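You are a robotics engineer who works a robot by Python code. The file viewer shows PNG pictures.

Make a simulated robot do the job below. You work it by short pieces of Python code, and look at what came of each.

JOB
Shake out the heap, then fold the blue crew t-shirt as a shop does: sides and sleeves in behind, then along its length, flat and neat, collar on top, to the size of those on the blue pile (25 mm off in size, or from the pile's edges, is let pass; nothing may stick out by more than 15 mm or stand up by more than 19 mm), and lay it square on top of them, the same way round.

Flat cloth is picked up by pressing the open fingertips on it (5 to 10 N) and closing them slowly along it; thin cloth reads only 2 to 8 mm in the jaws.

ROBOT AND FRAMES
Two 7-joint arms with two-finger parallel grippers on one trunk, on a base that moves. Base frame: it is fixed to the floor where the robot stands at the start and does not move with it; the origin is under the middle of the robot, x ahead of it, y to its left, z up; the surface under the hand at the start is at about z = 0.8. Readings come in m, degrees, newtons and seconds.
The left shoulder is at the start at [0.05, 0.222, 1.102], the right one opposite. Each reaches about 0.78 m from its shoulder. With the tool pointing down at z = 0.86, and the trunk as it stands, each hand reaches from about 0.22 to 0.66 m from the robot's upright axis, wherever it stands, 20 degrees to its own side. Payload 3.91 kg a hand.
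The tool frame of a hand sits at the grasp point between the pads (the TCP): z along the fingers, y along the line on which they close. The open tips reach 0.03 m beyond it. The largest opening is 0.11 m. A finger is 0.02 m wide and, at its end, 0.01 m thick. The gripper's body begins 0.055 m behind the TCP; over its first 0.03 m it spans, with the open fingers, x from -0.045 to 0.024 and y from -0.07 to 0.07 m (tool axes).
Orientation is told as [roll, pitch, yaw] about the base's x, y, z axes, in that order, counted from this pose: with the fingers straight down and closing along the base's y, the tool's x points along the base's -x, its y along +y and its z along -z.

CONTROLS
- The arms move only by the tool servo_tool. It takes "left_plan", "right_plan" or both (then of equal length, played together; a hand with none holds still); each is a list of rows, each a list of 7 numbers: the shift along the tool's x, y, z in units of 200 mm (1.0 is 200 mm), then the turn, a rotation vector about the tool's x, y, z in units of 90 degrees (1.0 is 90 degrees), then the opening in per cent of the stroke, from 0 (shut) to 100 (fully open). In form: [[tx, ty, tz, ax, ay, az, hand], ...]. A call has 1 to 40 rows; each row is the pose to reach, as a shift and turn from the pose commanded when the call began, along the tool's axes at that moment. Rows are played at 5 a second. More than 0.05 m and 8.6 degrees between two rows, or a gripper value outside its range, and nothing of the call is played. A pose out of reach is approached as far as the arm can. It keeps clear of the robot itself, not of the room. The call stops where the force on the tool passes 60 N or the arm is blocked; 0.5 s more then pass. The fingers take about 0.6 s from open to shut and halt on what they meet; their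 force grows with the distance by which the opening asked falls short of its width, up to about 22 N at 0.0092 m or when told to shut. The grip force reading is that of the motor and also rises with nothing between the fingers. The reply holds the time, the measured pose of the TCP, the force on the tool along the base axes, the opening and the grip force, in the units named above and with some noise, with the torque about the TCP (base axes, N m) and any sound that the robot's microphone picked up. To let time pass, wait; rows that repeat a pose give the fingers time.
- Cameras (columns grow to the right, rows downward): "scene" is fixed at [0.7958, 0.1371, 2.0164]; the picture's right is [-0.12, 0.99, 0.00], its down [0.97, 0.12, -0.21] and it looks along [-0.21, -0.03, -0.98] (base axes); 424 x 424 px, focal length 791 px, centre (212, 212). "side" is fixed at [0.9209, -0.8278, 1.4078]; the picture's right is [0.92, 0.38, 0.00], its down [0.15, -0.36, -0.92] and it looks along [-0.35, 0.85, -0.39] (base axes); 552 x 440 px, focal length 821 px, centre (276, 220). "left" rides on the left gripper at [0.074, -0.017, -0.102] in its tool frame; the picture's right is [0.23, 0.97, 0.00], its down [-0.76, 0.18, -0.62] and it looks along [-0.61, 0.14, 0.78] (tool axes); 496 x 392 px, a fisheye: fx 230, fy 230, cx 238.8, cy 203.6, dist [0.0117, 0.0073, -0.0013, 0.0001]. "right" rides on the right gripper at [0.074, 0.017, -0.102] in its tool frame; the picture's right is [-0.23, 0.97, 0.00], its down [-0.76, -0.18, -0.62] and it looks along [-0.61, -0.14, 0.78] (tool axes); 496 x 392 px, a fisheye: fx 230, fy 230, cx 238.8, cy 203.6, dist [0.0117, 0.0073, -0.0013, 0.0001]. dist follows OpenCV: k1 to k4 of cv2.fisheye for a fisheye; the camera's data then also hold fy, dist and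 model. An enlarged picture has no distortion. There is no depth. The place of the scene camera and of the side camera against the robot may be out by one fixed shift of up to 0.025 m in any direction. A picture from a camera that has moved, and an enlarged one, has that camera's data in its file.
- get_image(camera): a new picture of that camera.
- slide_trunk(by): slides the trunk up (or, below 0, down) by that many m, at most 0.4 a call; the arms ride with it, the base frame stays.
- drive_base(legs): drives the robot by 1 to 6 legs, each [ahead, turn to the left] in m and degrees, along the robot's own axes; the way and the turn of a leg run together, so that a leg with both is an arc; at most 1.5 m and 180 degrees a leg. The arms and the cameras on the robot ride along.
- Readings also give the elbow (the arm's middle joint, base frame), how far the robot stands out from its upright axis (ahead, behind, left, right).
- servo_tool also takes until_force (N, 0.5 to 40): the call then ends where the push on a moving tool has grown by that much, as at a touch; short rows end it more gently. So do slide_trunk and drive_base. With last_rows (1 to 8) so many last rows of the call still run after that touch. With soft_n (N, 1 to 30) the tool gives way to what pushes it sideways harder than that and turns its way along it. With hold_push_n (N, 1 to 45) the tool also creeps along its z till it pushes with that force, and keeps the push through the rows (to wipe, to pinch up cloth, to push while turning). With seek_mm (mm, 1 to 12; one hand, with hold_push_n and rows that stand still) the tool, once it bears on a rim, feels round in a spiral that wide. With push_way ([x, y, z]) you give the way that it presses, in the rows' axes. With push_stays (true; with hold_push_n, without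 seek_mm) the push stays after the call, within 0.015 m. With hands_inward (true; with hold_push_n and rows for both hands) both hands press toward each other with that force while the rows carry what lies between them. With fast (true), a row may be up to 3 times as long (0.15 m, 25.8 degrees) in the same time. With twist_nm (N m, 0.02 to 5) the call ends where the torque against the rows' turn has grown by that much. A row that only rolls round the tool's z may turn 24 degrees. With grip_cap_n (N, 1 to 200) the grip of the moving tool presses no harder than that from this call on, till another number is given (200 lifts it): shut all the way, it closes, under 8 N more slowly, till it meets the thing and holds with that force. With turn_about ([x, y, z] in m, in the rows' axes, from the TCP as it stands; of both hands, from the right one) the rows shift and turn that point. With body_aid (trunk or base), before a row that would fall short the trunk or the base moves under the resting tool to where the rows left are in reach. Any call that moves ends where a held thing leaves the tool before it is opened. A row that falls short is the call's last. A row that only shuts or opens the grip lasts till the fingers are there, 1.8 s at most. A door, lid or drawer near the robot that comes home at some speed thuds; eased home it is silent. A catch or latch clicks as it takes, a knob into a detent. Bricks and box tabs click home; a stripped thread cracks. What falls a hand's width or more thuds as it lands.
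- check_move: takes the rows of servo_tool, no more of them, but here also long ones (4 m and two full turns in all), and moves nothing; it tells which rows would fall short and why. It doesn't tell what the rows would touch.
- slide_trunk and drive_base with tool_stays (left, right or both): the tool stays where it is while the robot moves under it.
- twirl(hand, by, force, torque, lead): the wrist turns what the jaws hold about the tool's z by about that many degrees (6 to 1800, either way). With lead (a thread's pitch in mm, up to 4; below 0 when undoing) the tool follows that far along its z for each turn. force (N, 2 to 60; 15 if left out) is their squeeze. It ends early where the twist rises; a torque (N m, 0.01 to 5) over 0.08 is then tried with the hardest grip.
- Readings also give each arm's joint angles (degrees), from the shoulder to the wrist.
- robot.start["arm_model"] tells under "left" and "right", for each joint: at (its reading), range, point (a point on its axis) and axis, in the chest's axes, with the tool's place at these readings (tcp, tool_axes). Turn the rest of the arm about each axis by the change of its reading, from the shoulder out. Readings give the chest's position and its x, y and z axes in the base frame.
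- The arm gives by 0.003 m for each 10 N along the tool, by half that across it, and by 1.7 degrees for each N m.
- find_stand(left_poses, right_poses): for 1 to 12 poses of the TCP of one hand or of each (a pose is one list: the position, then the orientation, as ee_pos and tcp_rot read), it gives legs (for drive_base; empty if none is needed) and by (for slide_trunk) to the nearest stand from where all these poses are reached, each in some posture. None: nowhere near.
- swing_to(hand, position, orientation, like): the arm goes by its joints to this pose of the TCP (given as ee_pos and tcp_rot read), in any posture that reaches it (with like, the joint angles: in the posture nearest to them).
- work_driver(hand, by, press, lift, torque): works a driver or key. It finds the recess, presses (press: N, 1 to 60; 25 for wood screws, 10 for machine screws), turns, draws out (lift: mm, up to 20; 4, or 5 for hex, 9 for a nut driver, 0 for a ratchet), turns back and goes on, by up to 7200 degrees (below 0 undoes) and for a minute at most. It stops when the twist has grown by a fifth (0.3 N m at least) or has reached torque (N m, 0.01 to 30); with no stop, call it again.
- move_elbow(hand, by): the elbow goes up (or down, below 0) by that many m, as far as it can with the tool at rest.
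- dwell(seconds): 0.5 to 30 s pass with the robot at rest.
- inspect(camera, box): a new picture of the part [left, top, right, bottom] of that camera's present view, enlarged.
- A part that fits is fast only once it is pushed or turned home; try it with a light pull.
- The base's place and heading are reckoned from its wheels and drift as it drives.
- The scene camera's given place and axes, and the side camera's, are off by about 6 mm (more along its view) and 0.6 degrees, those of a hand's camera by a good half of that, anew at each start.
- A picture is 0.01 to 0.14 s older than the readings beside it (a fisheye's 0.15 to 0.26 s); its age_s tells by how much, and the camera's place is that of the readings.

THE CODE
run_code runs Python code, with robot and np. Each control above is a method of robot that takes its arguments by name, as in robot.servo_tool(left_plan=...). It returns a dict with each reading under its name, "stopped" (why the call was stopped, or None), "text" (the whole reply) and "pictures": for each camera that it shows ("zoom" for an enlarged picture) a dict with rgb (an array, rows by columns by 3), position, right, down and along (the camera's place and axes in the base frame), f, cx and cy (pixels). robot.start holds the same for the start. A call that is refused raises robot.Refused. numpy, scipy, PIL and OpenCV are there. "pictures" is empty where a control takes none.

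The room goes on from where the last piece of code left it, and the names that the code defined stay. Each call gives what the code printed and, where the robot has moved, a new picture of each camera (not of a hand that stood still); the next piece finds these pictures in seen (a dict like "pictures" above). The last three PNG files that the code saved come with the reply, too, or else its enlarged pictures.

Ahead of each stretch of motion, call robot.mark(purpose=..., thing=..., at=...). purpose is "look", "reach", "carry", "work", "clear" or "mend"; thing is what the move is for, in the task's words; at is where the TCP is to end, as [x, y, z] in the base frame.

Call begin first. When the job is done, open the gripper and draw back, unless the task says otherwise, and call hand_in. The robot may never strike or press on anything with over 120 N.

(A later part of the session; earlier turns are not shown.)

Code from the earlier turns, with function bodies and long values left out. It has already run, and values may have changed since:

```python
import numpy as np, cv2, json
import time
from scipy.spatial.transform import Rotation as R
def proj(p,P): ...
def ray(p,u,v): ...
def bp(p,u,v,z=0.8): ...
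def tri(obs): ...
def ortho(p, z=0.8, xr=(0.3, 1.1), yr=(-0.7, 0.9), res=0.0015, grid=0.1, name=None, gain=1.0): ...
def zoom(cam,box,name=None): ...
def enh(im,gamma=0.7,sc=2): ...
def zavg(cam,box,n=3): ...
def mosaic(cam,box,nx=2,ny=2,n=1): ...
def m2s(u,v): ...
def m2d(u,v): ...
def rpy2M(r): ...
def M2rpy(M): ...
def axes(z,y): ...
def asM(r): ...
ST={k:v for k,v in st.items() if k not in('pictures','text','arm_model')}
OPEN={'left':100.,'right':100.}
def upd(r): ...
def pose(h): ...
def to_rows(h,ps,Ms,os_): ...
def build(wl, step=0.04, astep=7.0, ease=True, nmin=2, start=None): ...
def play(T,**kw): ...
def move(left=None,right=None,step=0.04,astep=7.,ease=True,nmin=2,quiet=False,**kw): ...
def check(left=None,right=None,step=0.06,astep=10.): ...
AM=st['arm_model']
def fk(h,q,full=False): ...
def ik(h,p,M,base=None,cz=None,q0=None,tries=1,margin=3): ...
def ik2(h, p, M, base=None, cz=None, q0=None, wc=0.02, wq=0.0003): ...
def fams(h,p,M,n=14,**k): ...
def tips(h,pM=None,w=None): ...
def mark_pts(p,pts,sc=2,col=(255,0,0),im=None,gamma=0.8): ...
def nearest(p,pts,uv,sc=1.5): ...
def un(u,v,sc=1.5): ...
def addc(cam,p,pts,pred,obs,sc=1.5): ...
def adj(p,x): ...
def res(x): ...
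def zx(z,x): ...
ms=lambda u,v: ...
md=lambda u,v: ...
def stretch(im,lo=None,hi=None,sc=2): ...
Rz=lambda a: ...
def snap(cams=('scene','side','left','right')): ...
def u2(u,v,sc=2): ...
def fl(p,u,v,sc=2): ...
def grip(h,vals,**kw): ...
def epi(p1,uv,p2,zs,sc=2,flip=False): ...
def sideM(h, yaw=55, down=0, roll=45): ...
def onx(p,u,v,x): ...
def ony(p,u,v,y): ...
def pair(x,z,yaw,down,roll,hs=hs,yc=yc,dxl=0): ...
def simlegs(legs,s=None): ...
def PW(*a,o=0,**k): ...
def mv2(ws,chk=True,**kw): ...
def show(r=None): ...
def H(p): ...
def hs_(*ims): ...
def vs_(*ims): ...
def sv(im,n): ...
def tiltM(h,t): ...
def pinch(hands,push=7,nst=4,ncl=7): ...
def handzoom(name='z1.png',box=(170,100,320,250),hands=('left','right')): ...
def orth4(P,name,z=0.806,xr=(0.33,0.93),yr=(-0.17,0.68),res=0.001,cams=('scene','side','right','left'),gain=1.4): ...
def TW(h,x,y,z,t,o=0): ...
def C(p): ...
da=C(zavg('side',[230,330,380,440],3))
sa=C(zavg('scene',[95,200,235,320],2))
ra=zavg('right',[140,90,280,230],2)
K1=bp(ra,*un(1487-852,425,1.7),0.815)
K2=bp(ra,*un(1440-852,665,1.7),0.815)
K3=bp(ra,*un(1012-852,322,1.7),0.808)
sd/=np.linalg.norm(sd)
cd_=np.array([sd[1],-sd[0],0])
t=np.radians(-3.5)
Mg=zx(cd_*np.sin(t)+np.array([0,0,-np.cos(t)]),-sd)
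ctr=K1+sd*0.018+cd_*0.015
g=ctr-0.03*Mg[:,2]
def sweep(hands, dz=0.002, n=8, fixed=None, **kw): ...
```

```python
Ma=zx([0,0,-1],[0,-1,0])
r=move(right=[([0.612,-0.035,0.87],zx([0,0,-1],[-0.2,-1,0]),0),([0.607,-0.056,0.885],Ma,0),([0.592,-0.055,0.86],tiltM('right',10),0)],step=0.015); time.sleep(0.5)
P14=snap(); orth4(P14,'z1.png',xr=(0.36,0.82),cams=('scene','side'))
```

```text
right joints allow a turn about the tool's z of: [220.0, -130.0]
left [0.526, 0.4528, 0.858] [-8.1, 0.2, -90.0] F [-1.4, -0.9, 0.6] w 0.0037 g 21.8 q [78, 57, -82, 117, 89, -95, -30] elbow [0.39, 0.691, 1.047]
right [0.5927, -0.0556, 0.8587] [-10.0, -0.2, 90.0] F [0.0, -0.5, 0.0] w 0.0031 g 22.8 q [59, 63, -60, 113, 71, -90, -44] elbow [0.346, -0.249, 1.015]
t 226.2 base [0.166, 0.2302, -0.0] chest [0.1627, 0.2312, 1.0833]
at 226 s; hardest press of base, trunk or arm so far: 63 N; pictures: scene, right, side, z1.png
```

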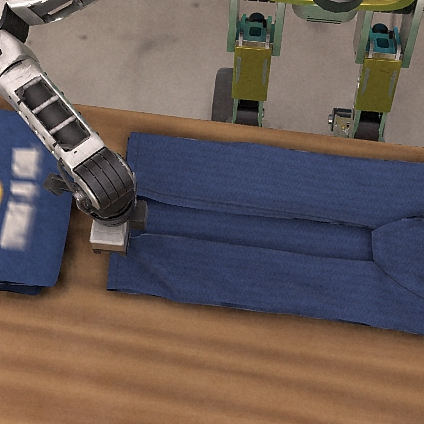

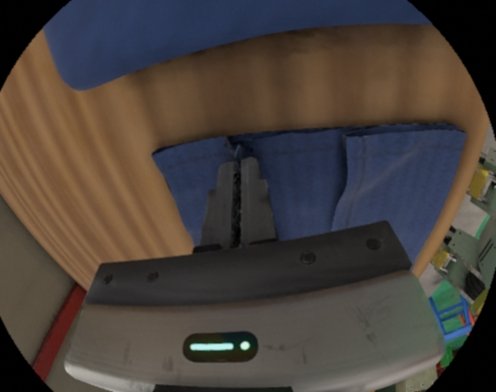

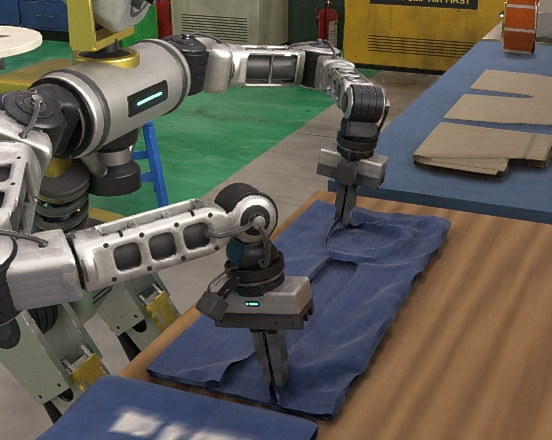

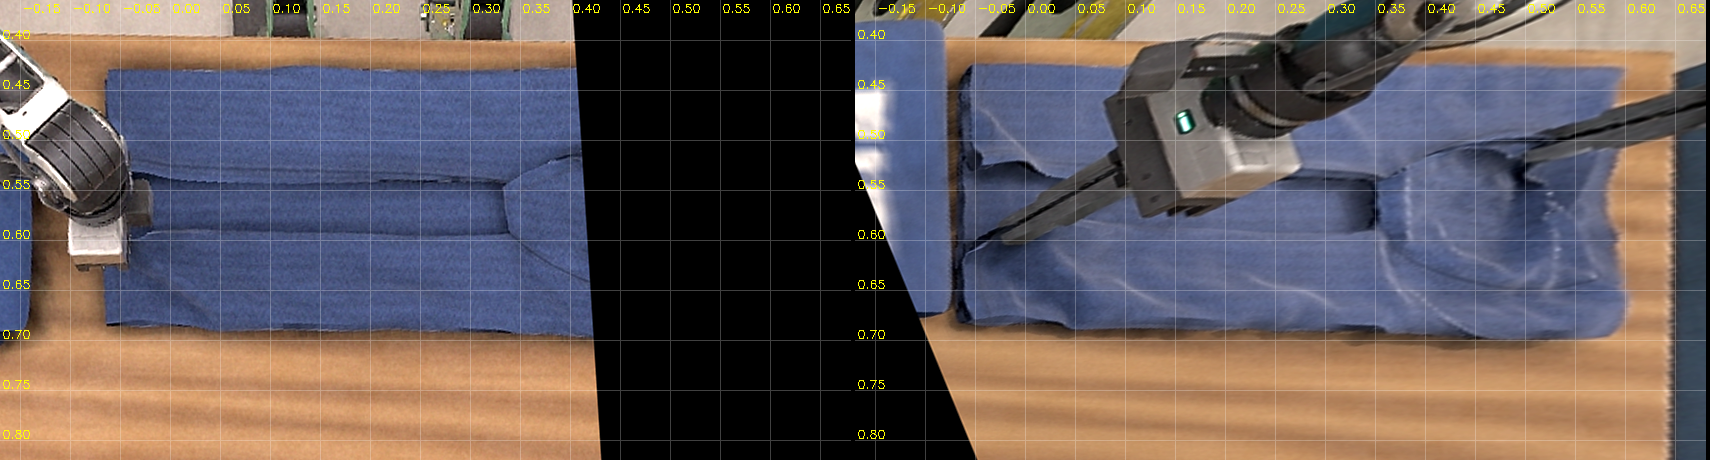

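```python
r=move(right=[TW('right',0.597,-0.053,0.814,10)],left=[TW('left',0.520,0.452,0.824,-2)],step=0.008,quiet=True)
pl,Ml=pose('left'); pr,Mr=pose('right')
robot.mark(purpose='clear',thing='blue crew t-shirt (sides and sleeves folded in)',at=[0.50,0.48,1.0])
T={'left':([pl+[-0.006,0,0]]*2,[Ml]*2,[14,14]),'right':([pr+[-0.004,0,0]]*2,[Mr]*2,[14,14])}; r=play(T)
r=move(left=[(pl+[-0.03,0,0.006],Ml,18)],right=[(pr+[-0.016,0,0.012],Mr,18)],step=0.012,ease=False,quiet=True)
WL=[(pl+[-0.035,0.01,0.06],tiltM('left',3),25),([0.52,0.50,0.99],tiltM('left',12),40)]
WR=[(pr+[-0.016,-0.005,0.06],Mr,25),([0.56,-0.09,0.99],tiltM('right',15),40)]
rr=check(left=WL,right=WR)
if 'short' not in rr['text']: r=move(left=WL,right=WR,step=0.035)
P15=snap(); orth4(P15,'z1.png',xr=(0.36,0.82))
a=zavg('side',[250,180,500,300],2); b=zavg('side',[130,320,360,430],2); sv(vs_(enh(a['rgb']*1.4,0.8,2)[180:700],enh(b['rgb']*1.4,0.8,2)[180:700]),'z2.png')
```

```text
3 rows: every row is in reach
left joints allow a turn about the tool's z of: [140.0, -200.0] | right joints allow a turn about the tool's z of: [220.0, -120.0]
left [0.5195, 0.5014, 0.9898] [12.4, -0.2, -90.1] F [-0.2, 0.5, -0.9] w 0.0425 g 0.0 q [89, 72, -68, 130, 93, -100, -33] elbow [0.324, 0.73, 1.089]
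right [0.5599, -0.0909, 0.9902] [-14.9, -0.3, 90.1] F [-0.9, 0.2, -0.5] w 0.0452 g 0.0 q [70, 72, -48, 120, 86, -102, -47] elbow [0.314, -0.27, 1.06]
t 230.7 base [0.166, 0.2302, -0.0] chest [0.1626, 0.2313, 1.0834]
at 231 s; hardest press of base, trunk or arm so far: 63 N; pictures: scene, right, left, side, z1.png, z2.png
```

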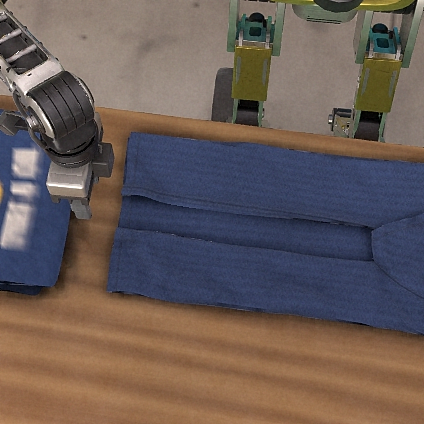

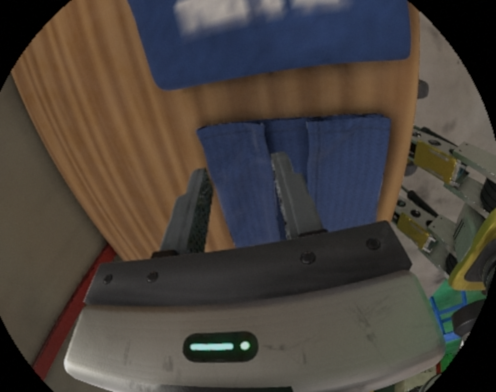

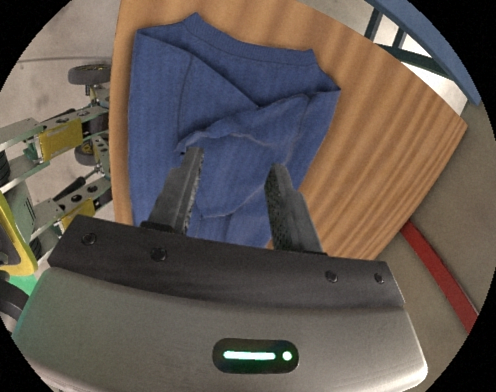

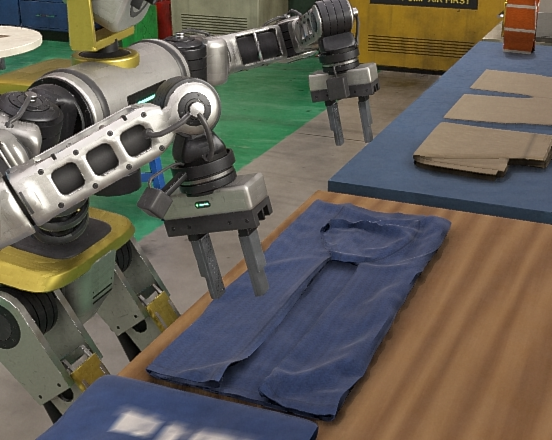

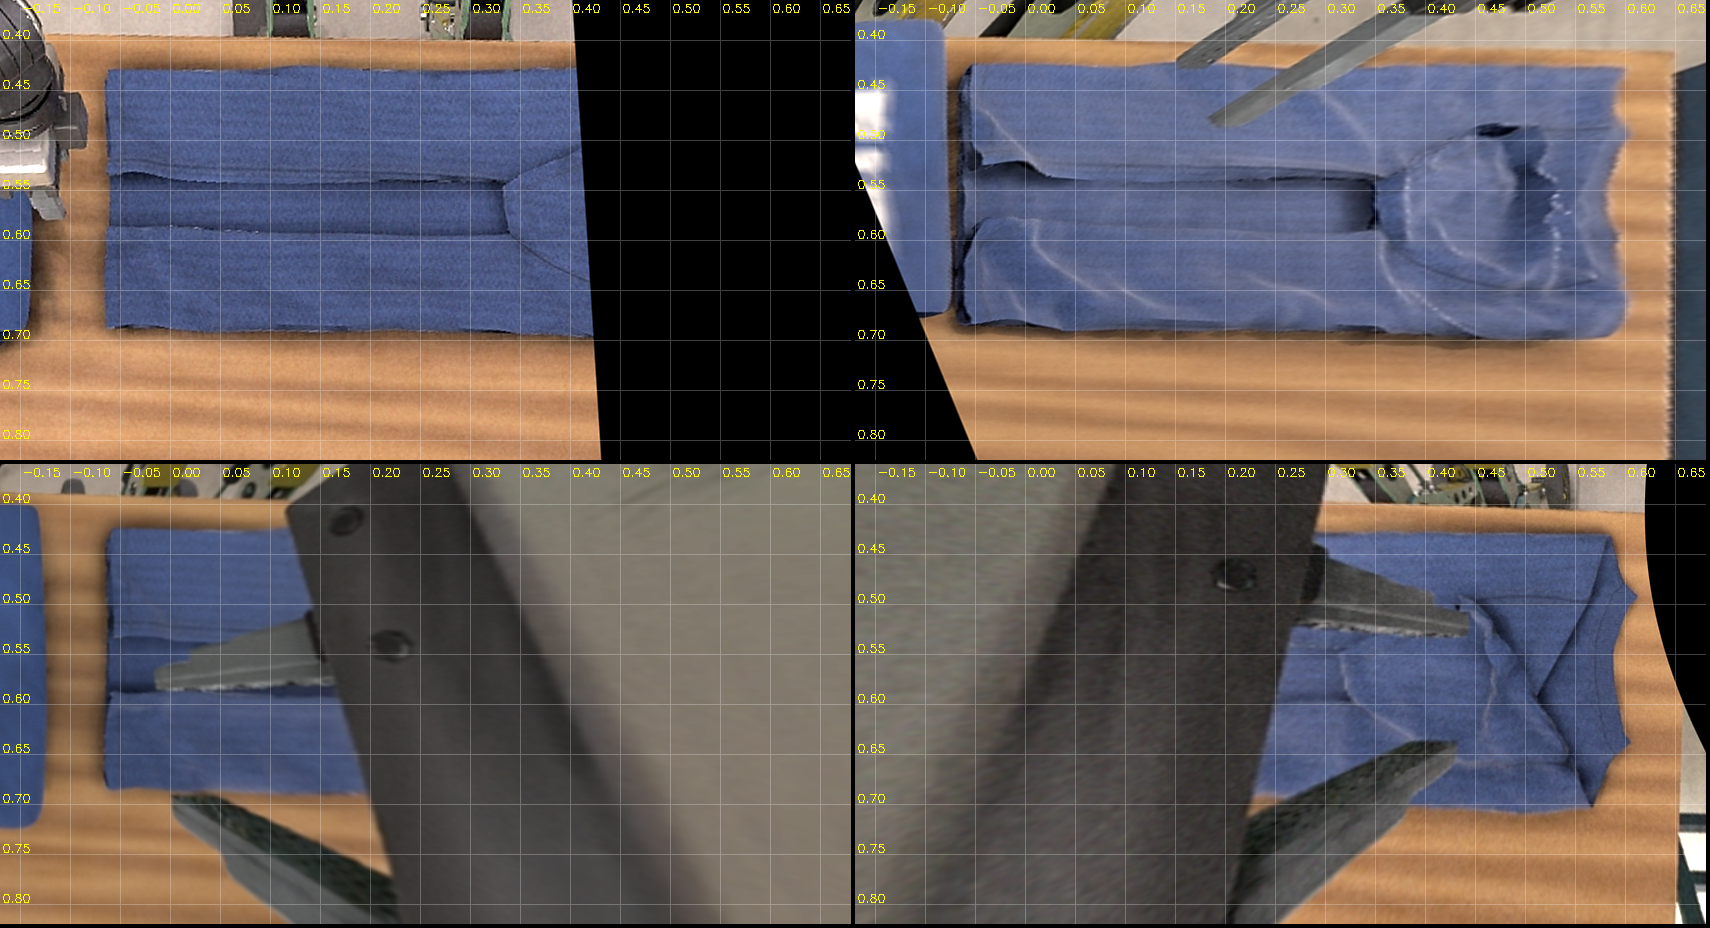

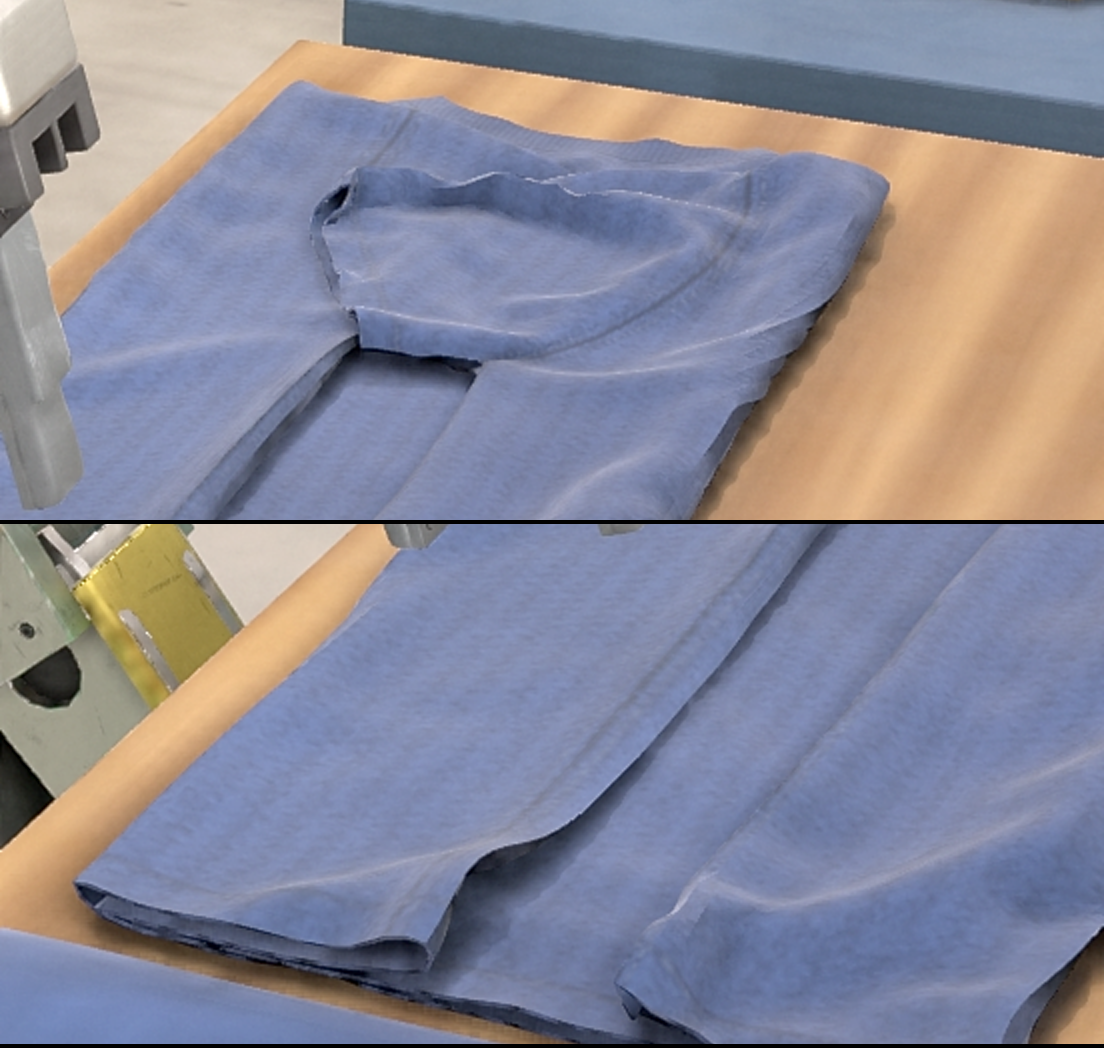

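```python
AXn={h:[np.array(a)/np.linalg.norm(a) for a in AM[h]['axis']] for h in AM}; PTn={h:np.array(AM[h]['point']) for h in AM}
def rod(a,t):
    K=np.array([[0,-a[2],a[1]],[a[2],0,-a[0]],[-a[1],a[0],0]]); return np.eye(3)+np.sin(t)*K+(1-np.cos(t))*K@K
def fkj(h,q):
    Rm=np.eye(3); t=np.zeros(3); pts=[]; ax=[]
    for i in range(7):
        a=AXn[h][i]; p=PTn[h][i]; pts.append(Rm@p+t); ax.append(Rm@a)
        Q=rod(a,np.radians(q[i]-AM[h]['at'][i])); t=Rm@(p-Q@p)+t; Rm=Rm@Q
    return Rm@np.array(AM[h]['tcp'])+t,Rm@np.array(AM[h]['tool_axes']).T,np.array(pts),np.array(ax)
def ik3(h,p,M,base,cz,q0,ez=-0.04):
    Rb=Rz(base[2]); o=np.array([base[0],base[1],cz]); pl=Rb.T@(np.array(p)-o); Ml=Rb.T@M
    rg=np.array(AM[h]['range']); lo=rg[:,0]+2; hi=rg[:,1]-2; q=np.clip(np.array(q0,float),lo,hi)
    for it in range(60):
        P,Mq,pts,ax=fkj(h,q); e=np.r_[pl-P,0.25*R.from_matrix(Ml@Mq.T).as_rotvec(),0.03*(ez-pts[3][2])]
        J=np.zeros((7,7)); J[:3]=np.cross(ax,P-pts).T; J[3:6]=0.25*ax.T; J[6,:3]=0.03*np.cross(ax[:3],pts[3]-pts[:3])[:,2]
        free=np.ones(7,bool)
        for _ in range(3):
            Jf=J*free; dq=np.degrees(np.linalg.solve(Jf.T@Jf+2e-5*np.eye(7),Jf.T@e)); bad=((q<=lo+1e-6)&(dq<0))|((q>=hi-1e-6)&(dq>0))
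            if not bad.any(): break
            free&=~bad
        dq*=min(1,15/max(np.abs(dq).max(),1e-9)); q=np.clip(q+dq,lo,hi)
        if np.abs(dq).max()<0.05: break
    P,Mq,pts,ax=fkj(h,q); err=np.linalg.norm(np.r_[pl-P,0.25*R.from_matrix(Ml@Mq.T).as_rotvec()])
    return q,err,(Rb@np.vstack([pts[[1,3,5]],P]).T).T+o,min((q-rg[:,0]).min(),(rg[:,1]-q).min())
def polyd(A,B):
    f=lambda X:np.vstack([np.linspace(X[i],X[i+1],10) for i in range(3)]); a=f(A); b=f(B)
    return np.linalg.norm(a[:,None]-b[None],axis=2).min()
QN=[75,45,-70,95,85,-90,-30]
def evalpair(pL,ML,pR,MR,base,cz=1.083,qs=None):
    a=ik3('left',pL,ML,base,cz,QN if qs is None else qs[0]); b=ik3('right',pR,MR,base,cz,QN if qs is None else qs[1])
    return a,b,polyd(a[2],b[2])
def rep(tag,*a,**k):
    l,r_,d=evalpair(*a,**k)
    print(f'{tag:34s} L err {l[1]:.3f} m {l[3]:3.0f} ez {l[2][1][2]:.2f} {np.round(l[0]).astype(int)} | R err {r_[1]:.3f} m {r_[3]:3.0f} ez {r_[2][1][2]:.2f} {np.round(r_[0]).astype(int)} | d {d:.2f}')
    return l,r_,d
def TM(tx,ty,cam): return zx([np.tan(np.radians(tx)),np.tan(np.radians(ty)),-1],cam)
# hem: closing along x, cameras toward -y
for base in[(0.18,-0.30,20),(0.18,-0.30,30),(0.18,-0.30,10),(0.18,-0.30,0),(0.18,-0.34,20),(0.18,-0.34,10)]:
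    for y,z in[(-0.05,0.835),(-0.25,0.98),(-0.435,0.89)]:
        rep(f'{base} y{y}',[0.44,y,z],TM(0,0,[0,-1,0]),[0.665,y,z],TM(0,0,[0,-1,0]),base)
```

```text
(0.18, -0.3, 20) y-0.05            L err 0.000 m  17 ez 1.04 [ 79  47 -91 127  79 -87 151] | R err 0.000 m   8 ez 1.04 [ 81 -15 -84  32  78 -87 -23] | d 0.20
(0.18, -0.3, 20) y-0.25            L err 0.040 m   2 ez 1.05 [  82    3  -67  110   92 -113  170] | R err 0.000 m   2 ez 1.06 [  83   27  -64   90   83 -113  -10] | d 0.19
(0.18, -0.3, 20) y-0.435           L err 0.059 m   2 ez 0.95 [  61  -21  -76   93   63 -107  170] | R err 0.000 m  17 ez 1.04 [ 72  64 -68 111  84 -98 -25] | d 0.19
(0.18, -0.3, 30) y-0.05            L err 0.000 m  26 ez 1.04 [ 81  34 -92 118  80 -87 145] | R err 0.000 m  28 ez 1.04 [ 82   6 -87  56  82 -87 -10] | d 0.22
(0.18, -0.3, 30) y-0.25            L err 0.013 m   2 ez 1.06 [  83   -8  -69  106   90 -113  170] | R err 0.000 m   2 ez 1.06 [  82   42  -62  101   88 -113   -4] | d 0.21
(0.18, -0.3, 30) y-0.435           L err 0.084 m   2 ez 1.05 [ 82 -21 -85  91  86 -88 170] | R err 0.000 m  17 ez 1.04 [ 44  79 -41 119  85 -98 -24] | d 0.19
(0.18, -0.3, 10) y-0.05            L err 0.000 m   8 ez 1.04 [ 75  61 -88 136  77 -87 155] | R err 0.055 m   2 ez 1.04 [ 81 -21 -84  29  77 -84 -23] | d 0.22
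(0.18, -0.3, 10) y-0.25            L err 0.065 m   2 ez 1.04 [  80   14  -64  116   94 -113  170] | R err 0.000 m   2 ez 1.06 [  84   11  -64   77   78 -113  -18] | d 0.17
(0.18, -0.3, 10) y-0.435           L err 0.050 m   2 ez 0.94 [  56  -21  -71   90   56 -113  170] | R err 0.000 m  17 ez 1.04 [ 78  48 -74 101  83 -98 -28] | d 0.17
(0.18, -0.3, 0) y-0.05             L err 0.007 m   2 ez 1.04 [ 62  76 -77 142  76 -87 156] | R err 0.140 m   2 ez 1.05 [ 85 -21 -99  35  91 -78 -16] | d 0.25
(0.18, -0.3, 0) y-0.25             L err 0.089 m   2 ez 1.03 [  76   28  -59  123   96 -113  170] | R err 0.000 m   2 ez 1.06 [  84   -5  -61   63   70 -113  -28] | d 0.16
(0.18, -0.3, 0) y-0.435            L err 0.070 m   2 ez 0.93 [  55  -15  -66   91   54 -113  170] | R err 0.000 m  17 ez 1.04 [ 80  32 -77  90  82 -98 -34] | d 0.14
(0.18, -0.34, 20) y-0.05           L err 0.000 m  18 ez 1.04 [ 78  54 -89 126  79 -87 142] | R err 0.023 m   2 ez 1.05 [ 82 -21 -82  22  76 -84 -25] | d 0.20
(0.18, -0.34, 20) y-0.25           L err 0.029 m   2 ez 1.05 [  82   11  -66  116   94 -113  170] | R err 0.000 m   2 ez 1.06 [  84   19  -64   82   80 -113  -10] | d 0.20
(0.18, -0.34, 20) y-0.435          L err 0.035 m   2 ez 0.95 [  59  -21  -74   95   61 -113  170] | R err 0.000 m  17 ez 1.04 [ 75  57 -72 108  84 -98 -20] | d 0.19
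(0.18, -0.34, 10) y-0.05           L err 0.000 m   9 ez 1.04 [ 70  69 -82 135  77 -87 145] | R err 0.098 m   2 ez 1.04 [ 81 -21 -84  29  76 -82 -19] | d 0.24
(0.18, -0.34, 10) y-0.25           L err 0.053 m   2 ez 1.04 [  79   23  -62  122   96 -113  170] | R err 0.000 m   2 ez 1.06 [  84    3  -62   69   74 -113  -19] | d 0.18
(0.18, -0.34, 10) y-0.435          L err 0.054 m   2 ez 0.94 [  58  -16  -71   94   60 -113  170] | R err 0.000 m  17 ez 1.04 [ 79  41 -76  98  83 -98 -24] | d 0.17
at 231 s; hardest press of base, trunk or arm so far: 63 N; pictures: none, as the robot has not moved
```

```python
for base in[(0.19,-0.32,25),(0.19,-0.32,10),(0.19,-0.32,0),(0.19,-0.36,30),(0.19,-0.36,15),(0.19,-0.36,0)]:
    for y,z in[(-0.05,0.835),(-0.25,0.96),(-0.435,0.89)]:
        rep(f'{base} y{y}',[0.445,y,z],TM(0,0,[0,1,0]),[0.665,y,z],TM(0,0,[0,-1,0]),base,cz=1.12)
print()
for base in[(0.19,-0.15,50),(0.19,-0.15,60),(0.19,-0.20,60),(0.19,-0.25,65),(0.19,-0.05,30),(0.19,-0.05,40)]:
    rep(f'{base} pick',[0.44,0.16,0.835],TM(0,0,[-1,0,0]),[0.68,0.15,0.835],TM(0,0,[-1,0,0]),base,cz=1.1)
print()
for f in(0.25,0.32,0.40,0.47):
  for tx,ty,z in[(0,0,.835),(25,0,.835),(25,0,1.1),(40,30,1.1),(30,35,.9)]:
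    rep(f'90deg f{f} tx{tx} ty{ty} z{z}',[0.44,f,z],TM(tx,ty,[-1,0,0]),[0.68,f,z],TM(tx,ty,[-1,0,0]),(0.18,0,90),cz=1.2 if z>1 else 1.15)
```

```text
(0.19, -0.32, 25) y-0.05           L err 0.000 m  23 ez 1.08 [  81   43 -100  121   76  -80  -35] | R err 0.000 m  12 ez 1.08 [  83  -11 -100   36   93  -79  -18] | d 0.20
(0.19, -0.32, 25) y-0.25           L err 0.000 m  11 ez 1.08 [  81    4  -78  117   88 -104   -3] | R err 0.000 m  10 ez 1.08 [  80   34  -70   96   83 -105   -4] | d 0.22
(0.19, -0.32, 25) y-0.435          L err 0.101 m   2 ez 1.06 [ 78 -21 -93  90  84 -94  14] | R err 0.000 m  25 ez 1.08 [ 68  70 -72 116  82 -90 -20] | d 0.19
(0.19, -0.32, 10) y-0.05           L err 0.000 m  10 ez 1.08 [ 75  65 -96 134  71 -80 -29] | R err 0.054 m   2 ez 1.06 [ 77 -21 -89  34  78 -79 -21] | d 0.21
(0.19, -0.32, 10) y-0.25           L err 0.000 m  11 ez 1.08 [  81   18  -76  128   90 -104    9] | R err 0.000 m  10 ez 1.08 [  81   11  -71   78   78 -105  -15] | d 0.21
(0.19, -0.32, 10) y-0.435          L err 0.000 m   6 ez 1.08 [ 82 -17 -93  96  82 -91  13] | R err 0.000 m  24 ez 1.08 [ 79  46 -83 102  82 -91 -25] | d 0.17
(0.19, -0.32, 0) y-0.05            L err 0.000 m   2 ez 1.08 [ 52  80 -76 142  67 -80 -28] | R err 0.110 m   2 ez 1.04 [ 72 -21 -78  44  62 -80 -18] | d 0.23
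(0.19, -0.32, 0) y-0.25            L err 0.000 m   8 ez 1.08 [  80   27  -74  136   92 -104   18] | R err 0.000 m  10 ez 1.08 [  81   -5  -69   64   72 -105  -24] | d 0.19
(0.19, -0.32, 0) y-0.435           L err 0.000 m  15 ez 1.08 [ 82  -8 -92 103  82 -91  21] | R err 0.000 m  24 ez 1.08 [ 81  30 -85  91  82 -91 -30] | d 0.18
(0.19, -0.36, 30) y-0.05           L err 0.000 m  29 ez 1.08 [ 81  42 -98 115  78 -80 -46] | R err 0.000 m   7 ez 1.08 [  82  -16 -103   21   97  -79  -23] | d 0.20
(0.19, -0.36, 30) y-0.25           L err 0.000 m  11 ez 1.08 [  81    7  -77  117   88 -104  -12] | R err 0.000 m  10 ez 1.08 [  80   34  -70   95   82 -105   -1] | d 0.22
(0.19, -0.36, 30) y-0.435          L err 0.063 m   2 ez 1.07 [ 80 -21 -94  94  84 -92   6] | R err 0.000 m  25 ez 1.08 [ 67  71 -72 118  82 -90 -14] | d 0.18
(0.19, -0.36, 15) y-0.05           L err 0.000 m  16 ez 1.08 [ 74  65 -94 128  74 -80 -40] | R err 0.067 m   2 ez 1.06 [ 77 -21 -88  29  78 -78 -19] | d 0.22
(0.19, -0.36, 15) y-0.25           L err 0.000 m  11 ez 1.08 [  81   22  -75  128   90 -104    1] | R err 0.000 m  10 ez 1.08 [  81   10  -71   77   77 -105  -12] | d 0.21
(0.19, -0.36, 15) y-0.435          L err 0.000 m   9 ez 1.08 [ 82 -14 -93 101  82 -91  10] | R err 0.000 m  24 ez 1.08 [ 79  47 -83 104  82 -91 -18] | d 0.19
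(0.19, -0.36, 0) y-0.05            L err 0.000 m   5 ez 1.11 [ 42  89 -66 139  70 -75 -37] | R err 0.164 m   2 ez 1.04 [ 73 -21 -78  42  62 -77 -13] | d 0.27
(0.19, -0.36, 0) y-0.25            L err 0.000 m   3 ez 1.08 [  79   37  -72  141   93 -104   12] | R err 0.000 m   8 ez 1.08 [  80  -15  -65   54   65 -106  -27] | d 0.19
(0.19, -0.36, 0) y-0.435           L err 0.000 m  22 ez 1.08 [ 82  -1 -92 111  82 -91  22] | R err 0.000 m  24 ez 1.08 [ 81  24 -86  87  82 -91 -27] | d 0.19

(0.19, -0.15, 50) pick             L err 0.000 m  31 ez 1.06 [ 82  17 -95  98  82 -84  32] | R err 0.000 m  32 ez 1.06 [ 81  30 -90  70  84 -83  91] | d 0.24
(0.19, -0.15, 60) pick             L err 0.000 m  27 ez 1.06 [ 83   4 -96  87  83 -84  24] | R err 0.000 m  31 ez 1.06 [ 79  47 -88  83  83 -84  96] | d 0.24
(0.19, -0.2, 60) pick              L err 0.000 m  29 ez 1.06 [ 83   6 -95  81  83 -83  15] | R err 0.000 m  32 ez 1.06 [ 81  37 -88  69  84 -83  92] | d 0.24
(0.19, -0.25, 65) pick             L err 0.000 m  23 ez 1.06 [ 82   0 -94  66  85 -83   1] | R err 0.000 m  32 ez 1.06 [ 81  35 -88  60  85 -83  90] | d 0.24
(0.19, -0.05, 30) pick             L err 0.000 m  24 ez 1.06 [ 82  28 -98 120  78 -84  64] | R err 0.000 m  32 ez 1.06 [ 82  17 -92  70  84 -83  83] | d 0.24
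(0.19, -0.05, 40) pick             L err 0.000 m  31 ez 1.06 [ 83  16 -98 112  80 -84  56] | R err 0.000 m  31 ez 1.06 [ 81  33 -91  83  83 -84  90] | d 0.24

90deg f0.25 tx0 ty0 z0.835         L err 0.123 m   2 ez 0.97 [  49  -21  -81   71   49 -103   12] | R err 0.000 m  19 ez 1.11 [ 109  109 -128  111   76  -74   96] | d 0.29
90deg f0.25 tx25 ty0 z0.835        L err 0.000 m   2 ez 1.07 [  73  -21 -105   81   67  -55   19] | R err 0.000 m   7 ez 1.11 [ 113  105 -140  123   46  -82  120] | d 0.22
90deg f0.25 tx25 ty0 z1.1          L err 0.000 m   2 ez 1.23 [ 95 -21 -80  86  86 -75  19] | R err 0.000 m   2 ez 1.20 [  96  106  -79  129   75 -113  106] | d 0.20
90deg f0.25 tx40 ty30 z1.1         L err 0.000 m   2 ez 1.19 [ 88 -21 -83 104  47 -81  25] | R err 0.016 m   2 ez 1.16 [107 121 -90 142  54 -93 115] | d 0.15
90deg f0.25 tx30 ty35 z0.9         L err 0.035 m   2 ez 0.93 [ 35 -21 -86  95   0 -95  -4] | R err 0.000 m   6 ez 1.11 [  99  130 -123  138   26  -56  127] | d 0.17
90deg f0.32 tx0 ty0 z0.835         L err 0.143 m   2 ez 1.03 [ 63 -21 -86  56  62 -93   7] | R err 0.000 m  44 ez 1.14 [ 72  92 -96 100  86 -66  99] | d 0.32
90deg f0.32 tx25 ty0 z0.835        L err 0.000 m   2 ez 1.09 [  78  -21 -107   69   82  -49    4] | R err 0.000 m  33 ez 1.13 [ 30  87 -57 111  54 -79 123] | d 0.22
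90deg f0.32 tx25 ty0 z1.1          L err 0.000 m   2 ez 1.19 [ 87 -21 -73  75  80 -82   4] | R err 0.000 m   2 ez 1.20 [ 104   92  -89  117   72 -113  107] | d 0.22
90deg f0.32 tx40 ty30 z1.1         L err 0.000 m   6 ez 1.16 [ 81 -17 -78  97  46 -78  10] | R err 0.000 m   8 ez 1.16 [ 120  107 -107  136   47  -97  121] | d 0.19
90deg f0.32 tx30 ty35 z0.9         L err 0.000 m   2 ez 1.06 [ 72 -21 -99  88  32 -75  19] | R err 0.000 m  14 ez 1.11 [ 106  113 -127  130   28  -61  135] | d 0.21
90deg f0.4 tx0 ty0 z0.835          L err 0.156 m   2 ez 1.05 [ 67 -21 -84  43  63 -87  -5] | R err 0.000 m  42 ez 1.11 [ 58  77 -74  83  85 -73  96] | d 0.35
90deg f0.4 tx25 ty0 z0.835         L err 0.022 m   2 ez 1.06 [ 70 -21 -93  50  80 -57 -17] | R err 0.000 m  34 ez 1.11 [ 66  74 -88  95  58 -81 118] | d 0.23
90deg f0.4 tx25 ty0 z1.1           L err 0.001 m   2 ez 1.24 [ 98 -21 -85  56 101 -71 -13] | R err 0.000 m   2 ez 1.20 [  83   77  -69  100   66 -113  104] | d 0.22
90deg f0.4 tx40 ty30 z1.1          L err 0.000 m   9 ez 1.16 [ 81 -14 -76  84  50 -70  -3] | R err 0.000 m  23 ez 1.20 [ 70  90 -63 121  48 -92 128] | d 0.19
90deg f0.4 tx30 ty35 z0.9          L err 0.000 m   3 ez 1.11 [  83  -20 -105   76   44  -59   17] | R err 0.000 m  26 ez 1.14 [  87   93 -110  118   34  -59  145] | d 0.22
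90deg f0.47 tx0 ty0 z0.835         L err 0.156 m   2 ez 1.06 [ 71 -21 -81  35  63 -80 -16] | R err 0.000 m  42 ez 1.11 [ 75  64 -92  64  91 -73  90] | d 0.37
90deg f0.47 tx25 ty0 z0.835        L err 0.072 m   2 ez 1.07 [ 73 -21 -98  34  93 -54 -29] | R err 0.000 m  37 ez 1.11 [ 76  61 -98  76  64 -78 113] | d 0.27
90deg f0.47 tx25 ty0 z1.1          L err 0.051 m   2 ez 1.26 [102 -21 -98  39 118 -66 -26] | R err 0.000 m   2 ez 1.19 [  82   63  -64   82   57 -113   97] | d 0.25
90deg f0.47 tx40 ty30 z1.1         L err 0.000 m   7 ez 1.16 [ 81 -16 -72  69  54 -64 -18] | R err 0.000 m  19 ez 1.16 [ 58  74 -46 106  40 -96 120] | d 0.19
90deg f0.47 tx30 ty35 z0.9         L err 0.000 m   2 ez 1.11 [  82  -21 -104   61   51  -50    2] | R err 0.000 m  35 ez 1.11 [ 47  80 -63 104  37 -62 137] | d 0.22
at 231 s; hardest press of base, trunk or arm so far: 63 N; pictures: none, as the robot has not moved
```

```python
bx=0.165
for by in(-0.29,-0.32):
  print('by',by)
  for hd in(30,35): rep(f'hem pick {hd}',[0.445,-0.05,0.835],TM(0,0,[0,1,0]),[0.665,-0.05,0.835],TM(0,0,[0,-1,0]),(bx,by,hd),cz=1.13)
  for hd in(30,5): rep(f'hem mid {hd}',[0.445,-0.25,0.96],TM(0,0,[0,1,0]),[0.665,-0.25,0.96],TM(0,0,[0,-1,0]),(bx,by,hd),cz=1.13)
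  for hd in(5,0): rep(f'hem place {hd}',[0.445,-0.435,0.89],TM(0,0,[0,1,0]),[0.665,-0.435,0.89],TM(0,0,[0,-1,0]),(bx,by,hd),cz=1.13)
  for hd in(60,66,72): rep(f'sh pick {hd}',[0.445,0.16,0.835],TM(0,0,[-1,0,0]),[0.675,0.15,0.835],TM(0,0,[-1,0,0]),(bx,by,hd),cz=1.13)
  for hd,y,z,tx,ty in[(66,0.0,1.08,25,15),(66,-0.08,1.14,35,20),(40,-0.08,1.14,35,20),(25,-0.08,1.14,35,20),(25,-0.2,1.16,35,10),(5,-0.2,1.16,35,0),(5,-0.35,1.08,30,0),(5,-0.43,0.915,0,0),(0,-0.43,0.915,0,15),(-5,-0.44,0.91,0,30),(0,-0.44,0.91,15,25)]:
    rep(f'arc {hd} y{y} z{z} {tx},{ty}',[0.445,y,z],TM(tx,ty,[-1,0,0]),[0.675,y,z],TM(tx,ty,[-1,0,0]),(bx,by,hd),cz=1.13)
```

```text
by -0.29
hem pick 30                        L err 0.000 m  33 ez 1.09 [  82   28 -102  111   78  -78  -35] | R err 0.000 m  29 ez 1.09 [  83    6 -100   52   91  -77  -14] | d 0.21
hem pick 35                        L err 0.000 m  37 ez 1.09 [  83   22 -102  107   79  -78  -38] | R err 0.000 m  38 ez 1.09 [ 83  15 -99  61  89 -77  -8] | d 0.22
hem mid 30                         L err 0.000 m  13 ez 1.09 [  82   -7  -80  104   84 -102  -10] | R err 0.000 m  13 ez 1.09 [  78   47  -70  101   84 -102   -8] | d 0.22
hem mid 5                          L err 0.000 m  13 ez 1.09 [  81   17  -78  124   88 -102   10] | R err 0.000 m  12 ez 1.09 [  81    7  -72   70   76 -103  -25] | d 0.19
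hem place 5                        L err 0.000 m   6 ez 1.09 [ 82 -17 -94  88  82 -89  11] | R err 0.000 m  26 ez 1.09 [ 80  40 -85  91  82 -89 -34] | d 0.17
hem place 0                        L err 0.000 m  11 ez 1.09 [ 82 -12 -93  92  82 -89  15] | R err 0.000 m  26 ez 1.09 [ 81  32 -86  85  82 -89 -37] | d 0.17
sh pick 60                         L err 0.000 m  21 ez 1.09 [  83   -2 -101   51   92  -77   -7] | R err 0.011 m  18 ez 1.07 [ 79   9 -84  20  83 -81  70] | d 0.21
sh pick 66                         L err 0.000 m   9 ez 1.09 [  83  -14 -105   36   96  -77  -15] | R err 0.000 m  31 ez 1.09 [  83   22 -101   33   98  -77   76] | d 0.22
sh pick 72                         L err 0.020 m   2 ez 1.08 [ 79 -21 -94  29  84 -79 -19] | R err 0.000 m  38 ez 1.09 [ 81  37 -96  48  92 -77  83] | d 0.25
arc 66 y0.0 z1.08 25,15            L err 0.000 m   6 ez 1.09 [  80  -10  -59   97   56 -109   21] | R err 0.000 m   2 ez 1.11 [  77   58  -50  108   62 -113  103] | d 0.21
arc 66 y-0.08 z1.14 35,20          L err 0.000 m   2 ez 1.13 [  87  -18  -57  104   54 -113   30] | R err 0.000 m   2 ez 1.15 [  97   74  -62  123   70 -113  108] | d 0.19
arc 40 y-0.08 z1.14 35,20          L err 0.000 m   2 ez 1.19 [ 100   10  -63  121   73 -113   56] | R err 0.000 m   2 ez 1.12 [  86   30  -53  101   52 -113   96] | d 0.19
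arc 25 y-0.08 z1.14 35,20          L err 0.000 m   2 ez 1.22 [ 108   26  -68  130   85 -113   68] | R err 0.000 m   2 ez 1.09 [  80    2  -42   85   32 -113   79] | d 0.19
arc 25 y-0.2 z1.16 35,10           L err 0.000 m   2 ez 1.24 [ 111    4  -64  120   87 -113   85] | R err 0.000 m   2 ez 1.17 [  95   29  -61  101   63 -113   87] | d 0.19
arc 5 y-0.2 z1.16 35,0             L err 0.000 m   2 ez 1.25 [ 113   24  -60  133   98 -113  104] | R err 0.000 m   2 ez 1.16 [  94   -4  -57   75   47 -113   66] | d 0.17
arc 5 y-0.35 z1.08 30,0            L err 0.000 m   2 ez 1.20 [ 102   -8  -73  116   80 -113  114] | R err 0.000 m   2 ez 1.09 [  80   24  -55  103   55 -113   65] | d 0.17
arc 5 y-0.43 z0.915 0,0            L err 0.000 m   6 ez 1.09 [ 82 -17 -89  90  82 -94 101] | R err 0.000 m  21 ez 1.09 [ 80  38 -80  88  82 -94  54] | d 0.17
arc 0 y-0.43 z0.915 0,15           L err 0.000 m   2 ez 1.09 [  81  -21  -89   81   85 -107  102] | R err 0.000 m  34 ez 1.09 [ 80  37 -81  84  92 -81  46] | d 0.15
arc -5 y-0.44 z0.91 0,30           L err 0.024 m   2 ez 1.10 [  83  -21  -94   76   91 -113  104] | R err 0.000 m  45 ez 1.09 [ 81  35 -85  77 108 -70  32] | d 0.15
arc 0 y-0.44 z0.91 15,25           L err 0.038 m   2 ez 1.08 [  80  -21  -92   87   74 -113  103] | R err 0.000 m  47 ez 1.09 [ 79  48 -84  97  88 -60  50] | d 0.17
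by -0.32
hem pick 30                        L err 0.000 m  34 ez 1.09 [  82   33 -101  110   78  -78  -40] | R err 0.000 m  20 ez 1.09 [  83   -3 -103   37   96  -77  -19] | d 0.20
hem pick 35                        L err 0.000 m  37 ez 1.09 [  82   26 -101  106   79  -78  -44] | R err 0.000 m  30 ez 1.09 [  83    7 -100   50   92  -77  -12] | d 0.21
hem mid 30                         L err 0.000 m  13 ez 1.09 [  82   -1  -80  108   85 -102  -12] | R err 0.000 m  13 ez 1.09 [  79   41  -71   96   83 -102   -7] | d 0.22
hem mid 5                          L err 0.000 m  13 ez 1.09 [  81   24  -77  128   89 -102    8] | R err 0.000 m  12 ez 1.09 [  81    1  -70   64   73 -103  -25] | d 0.19
hem place 5                        L err 0.000 m  11 ez 1.09 [ 82 -12 -94  95  82 -89  12] | R err 0.000 m  26 ez 1.09 [ 81  35 -86  89  82 -89 -31] | d 0.18
hem place 0                        L err 0.000 m  16 ez 1.09 [ 82  -7 -94  99  82 -89  16] | R err 0.000 m  26 ez 1.09 [ 81  27 -86  83  82 -89 -35] | d 0.17
sh pick 60                         L err 0.000 m  19 ez 1.09 [  83   -4 -103   41   95  -77  -15] | R err 0.038 m  17 ez 1.07 [ 77   7 -70  19  66 -83  71] | d 0.21
sh pick 66                         L err 0.000 m   2 ez 1.08 [ 79 -21 -98  16  91 -79 -28] | R err 0.014 m  17 ez 1.07 [ 78  14 -79  19  78 -81  71] | d 0.21
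sh pick 72                         L err 0.026 m   2 ez 1.07 [ 76 -21 -80  24  70 -81 -25] | R err 0.000 m  27 ez 1.09 [  82   26 -102   29  100  -77   75] | d 0.25
arc 66 y0.0 z1.08 25,15            L err 0.000 m   8 ez 1.09 [  80   -7  -58   95   56 -107   16] | R err 0.000 m   2 ez 1.10 [  78   53  -51  102   58 -113  102] | d 0.21
arc 66 y-0.08 z1.14 35,20          L err 0.000 m   2 ez 1.11 [  84  -16  -54  103   52 -113   25] | R err 0.000 m   2 ez 1.15 [  96   68  -63  118   67 -113  109] | d 0.19
arc 40 y-0.08 z1.14 35,20          L err 0.000 m   2 ez 1.18 [  97   15  -61  121   71 -113   50] | R err 0.000 m   2 ez 1.12 [  85   24  -52   95   47 -113   94] | d 0.19
arc 25 y-0.08 z1.14 35,20          L err 0.000 m   2 ez 1.21 [ 105   32  -65  131   83 -113   63] | R err 0.000 m   4 ez 1.09 [  79   -5  -39   78   25 -111   76] | d 0.18
arc 25 y-0.2 z1.16 35,10           L err 0.000 m   2 ez 1.24 [ 109   10  -62  123   87 -113   82] | R err 0.000 m   2 ez 1.17 [  95   23  -61   96   60 -113   87] | d 0.19
arc 5 y-0.2 z1.16 35,0             L err 0.000 m   2 ez 1.24 [ 111   31  -58  136  100 -113  100] | R err 0.000 m   2 ez 1.16 [  93  -12  -54   68   40 -113   63] | d 0.16
arc 5 y-0.35 z1.08 30,0            L err 0.000 m   2 ez 1.20 [ 102   -2  -72  122   82 -113  115] | R err 0.000 m   2 ez 1.10 [  81   19  -56   99   53 -113   67] | d 0.18
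arc 5 y-0.43 z0.915 0,0            L err 0.000 m  12 ez 1.09 [ 82 -11 -89  97  82 -94 102] | R err 0.000 m  21 ez 1.09 [ 80  33 -80  86  82 -94  57] | d 0.18
arc 0 y-0.43 z0.915 0,15           L err 0.000 m   8 ez 1.09 [  82  -15  -90   89   86 -107  104] | R err 0.000 m  34 ez 1.09 [ 80  33 -81  83  91 -81  49] | d 0.16
arc -5 y-0.44 z0.91 0,30           L err 0.000 m   2 ez 1.11 [  85  -21  -97   77   94 -113  104] | R err 0.000 m  46 ez 1.09 [ 81  32 -86  77 107 -69  35] | d 0.14
arc 0 y-0.44 z0.91 15,25           L err 0.015 m   2 ez 1.10 [  83  -21  -95   88   78 -113  106] | R err 0.000 m  47 ez 1.09 [ 79  44 -85  97  86 -60  54] | d 0.16
at 231 s; hardest press of base, trunk or arm so far: 63 N; pictures: none, as the robot has not moved
```

```python
la=zavg('left',[130,10,350,230],3); da=C(zavg('side',[305,195,455,285],3))
sv(hs_(stretch(la['rgb'],sc=1.8),stretch(da['rgb'],sc=1.7)),'z1.png')
```

```text
at 231 s; hardest press of base, trunk or arm so far: 63 N; pictures: z1.png
```

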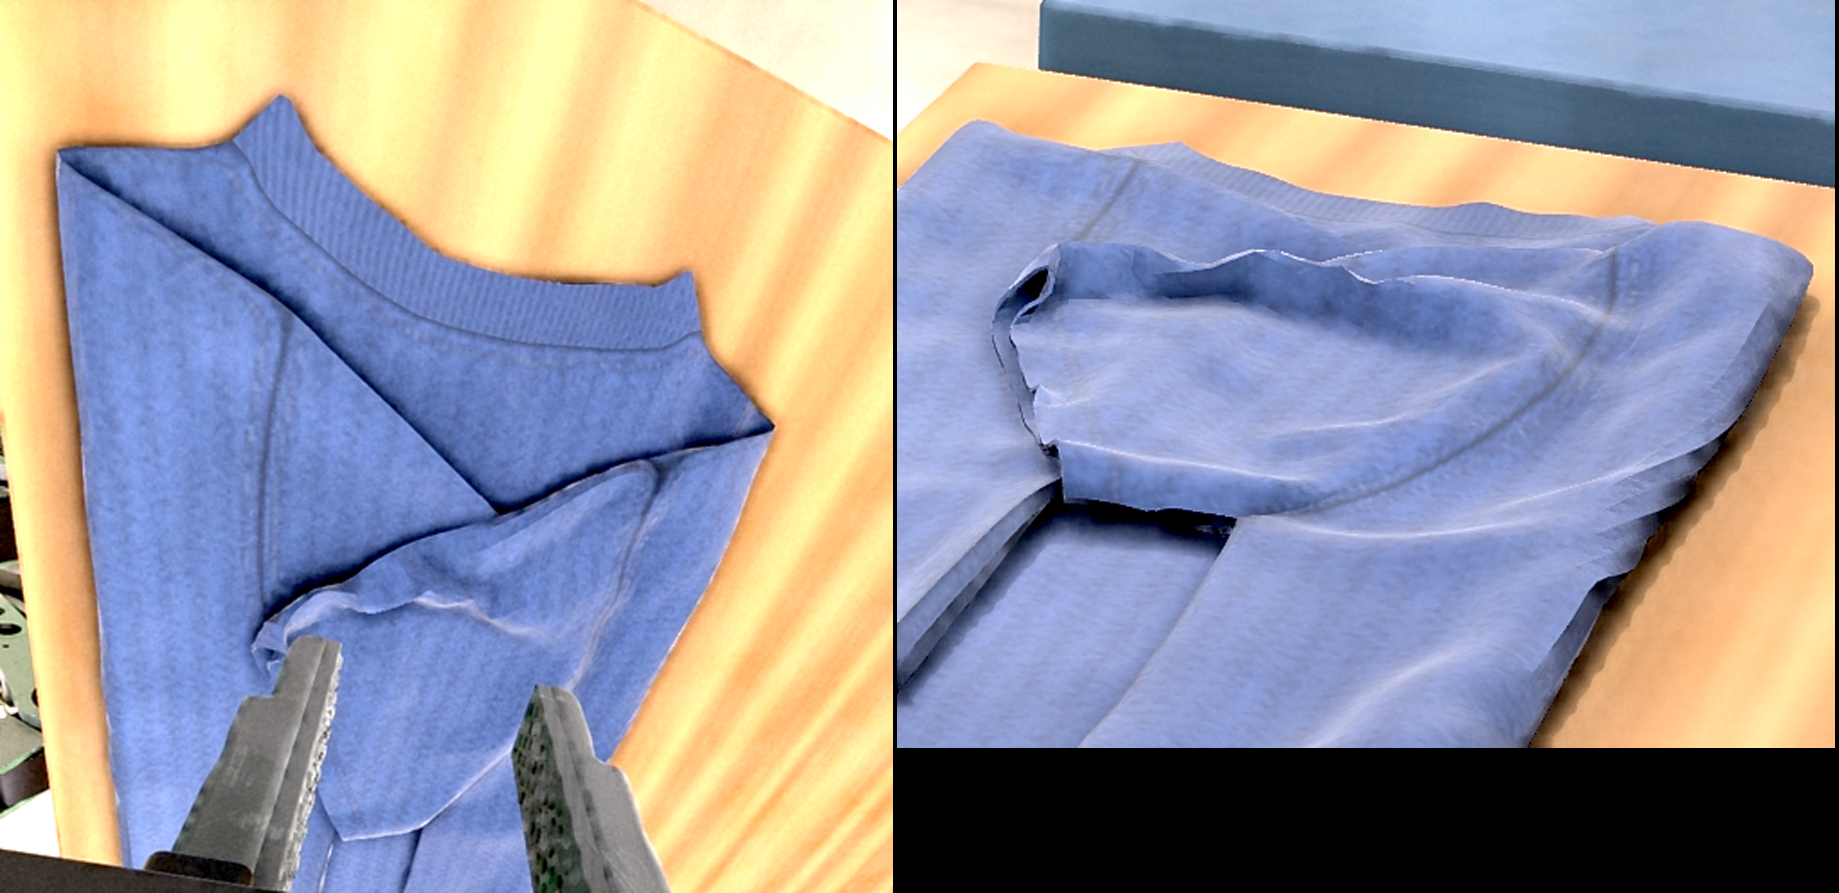

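```python
import inspect as _insp
P=snap()
print({k:(v['rgb'].shape) for k,v in P.items()})
for k in P: sv(P[k]['rgb'],'now_'+k+'.png') if k in('scene','side','left') else None
print(ST.keys())
print(pose('left'),pose('right'))
```

```text
{'scene': (424, 424, 3), 'side': (440, 552, 3), 'left': (392, 496, 3), 'right': (392, 496, 3)}
dict_keys(['stopped', 't', 'left_ee_pos', 'left_tcp_rot', 'left_ft_force', 'left_moment', 'left_gripper_width', 'left_grip_force', 'left_joint angles', 'left_elbow', 'right_ee_pos', 'right_tcp_rot', 'right_ft_force', 'right_moment', 'right_gripper_width', 'right_grip_force', 'right_joint angles', 'right_elbow', 'trunk travel left (down, up)', 'robot x, y, heading', 'stands out', 'chest position', 'chest axes', "left joints allow a turn about the tool's z of", 'stopped in row 4 (left hand)', 'left_mean force', 'right_mean force', "right joints allow a turn about the tool's z of", 'the right forearm leant on something, up to 65 N', 'hardest press of base, trunk or arm so far', 'stops so far', 'stopped in row 18 (right hand)', 'the right forearm leant on something, up to 4 N', 'left hand out of reach, approached as far as the arm can'])
(array([0.5195, 0.5014, 0.9898]), array([[ 0.0017,  0.9767,  0.2147],
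       [ 1.    , -0.001 , -0.0038],
       [-0.0035,  0.2147, -0.9767]])) (array([ 0.5599, -0.0909,  0.9902]), array([[ 0.0017, -0.9664,  0.2571],
       [-1.    , -0.0003,  0.0055],
       [-0.0052, -0.2571, -0.9664]]))
at 231 s; hardest press of base, trunk or arm so far: 63 N; pictures: now_scene.png, now_side.png, now_left.png
```

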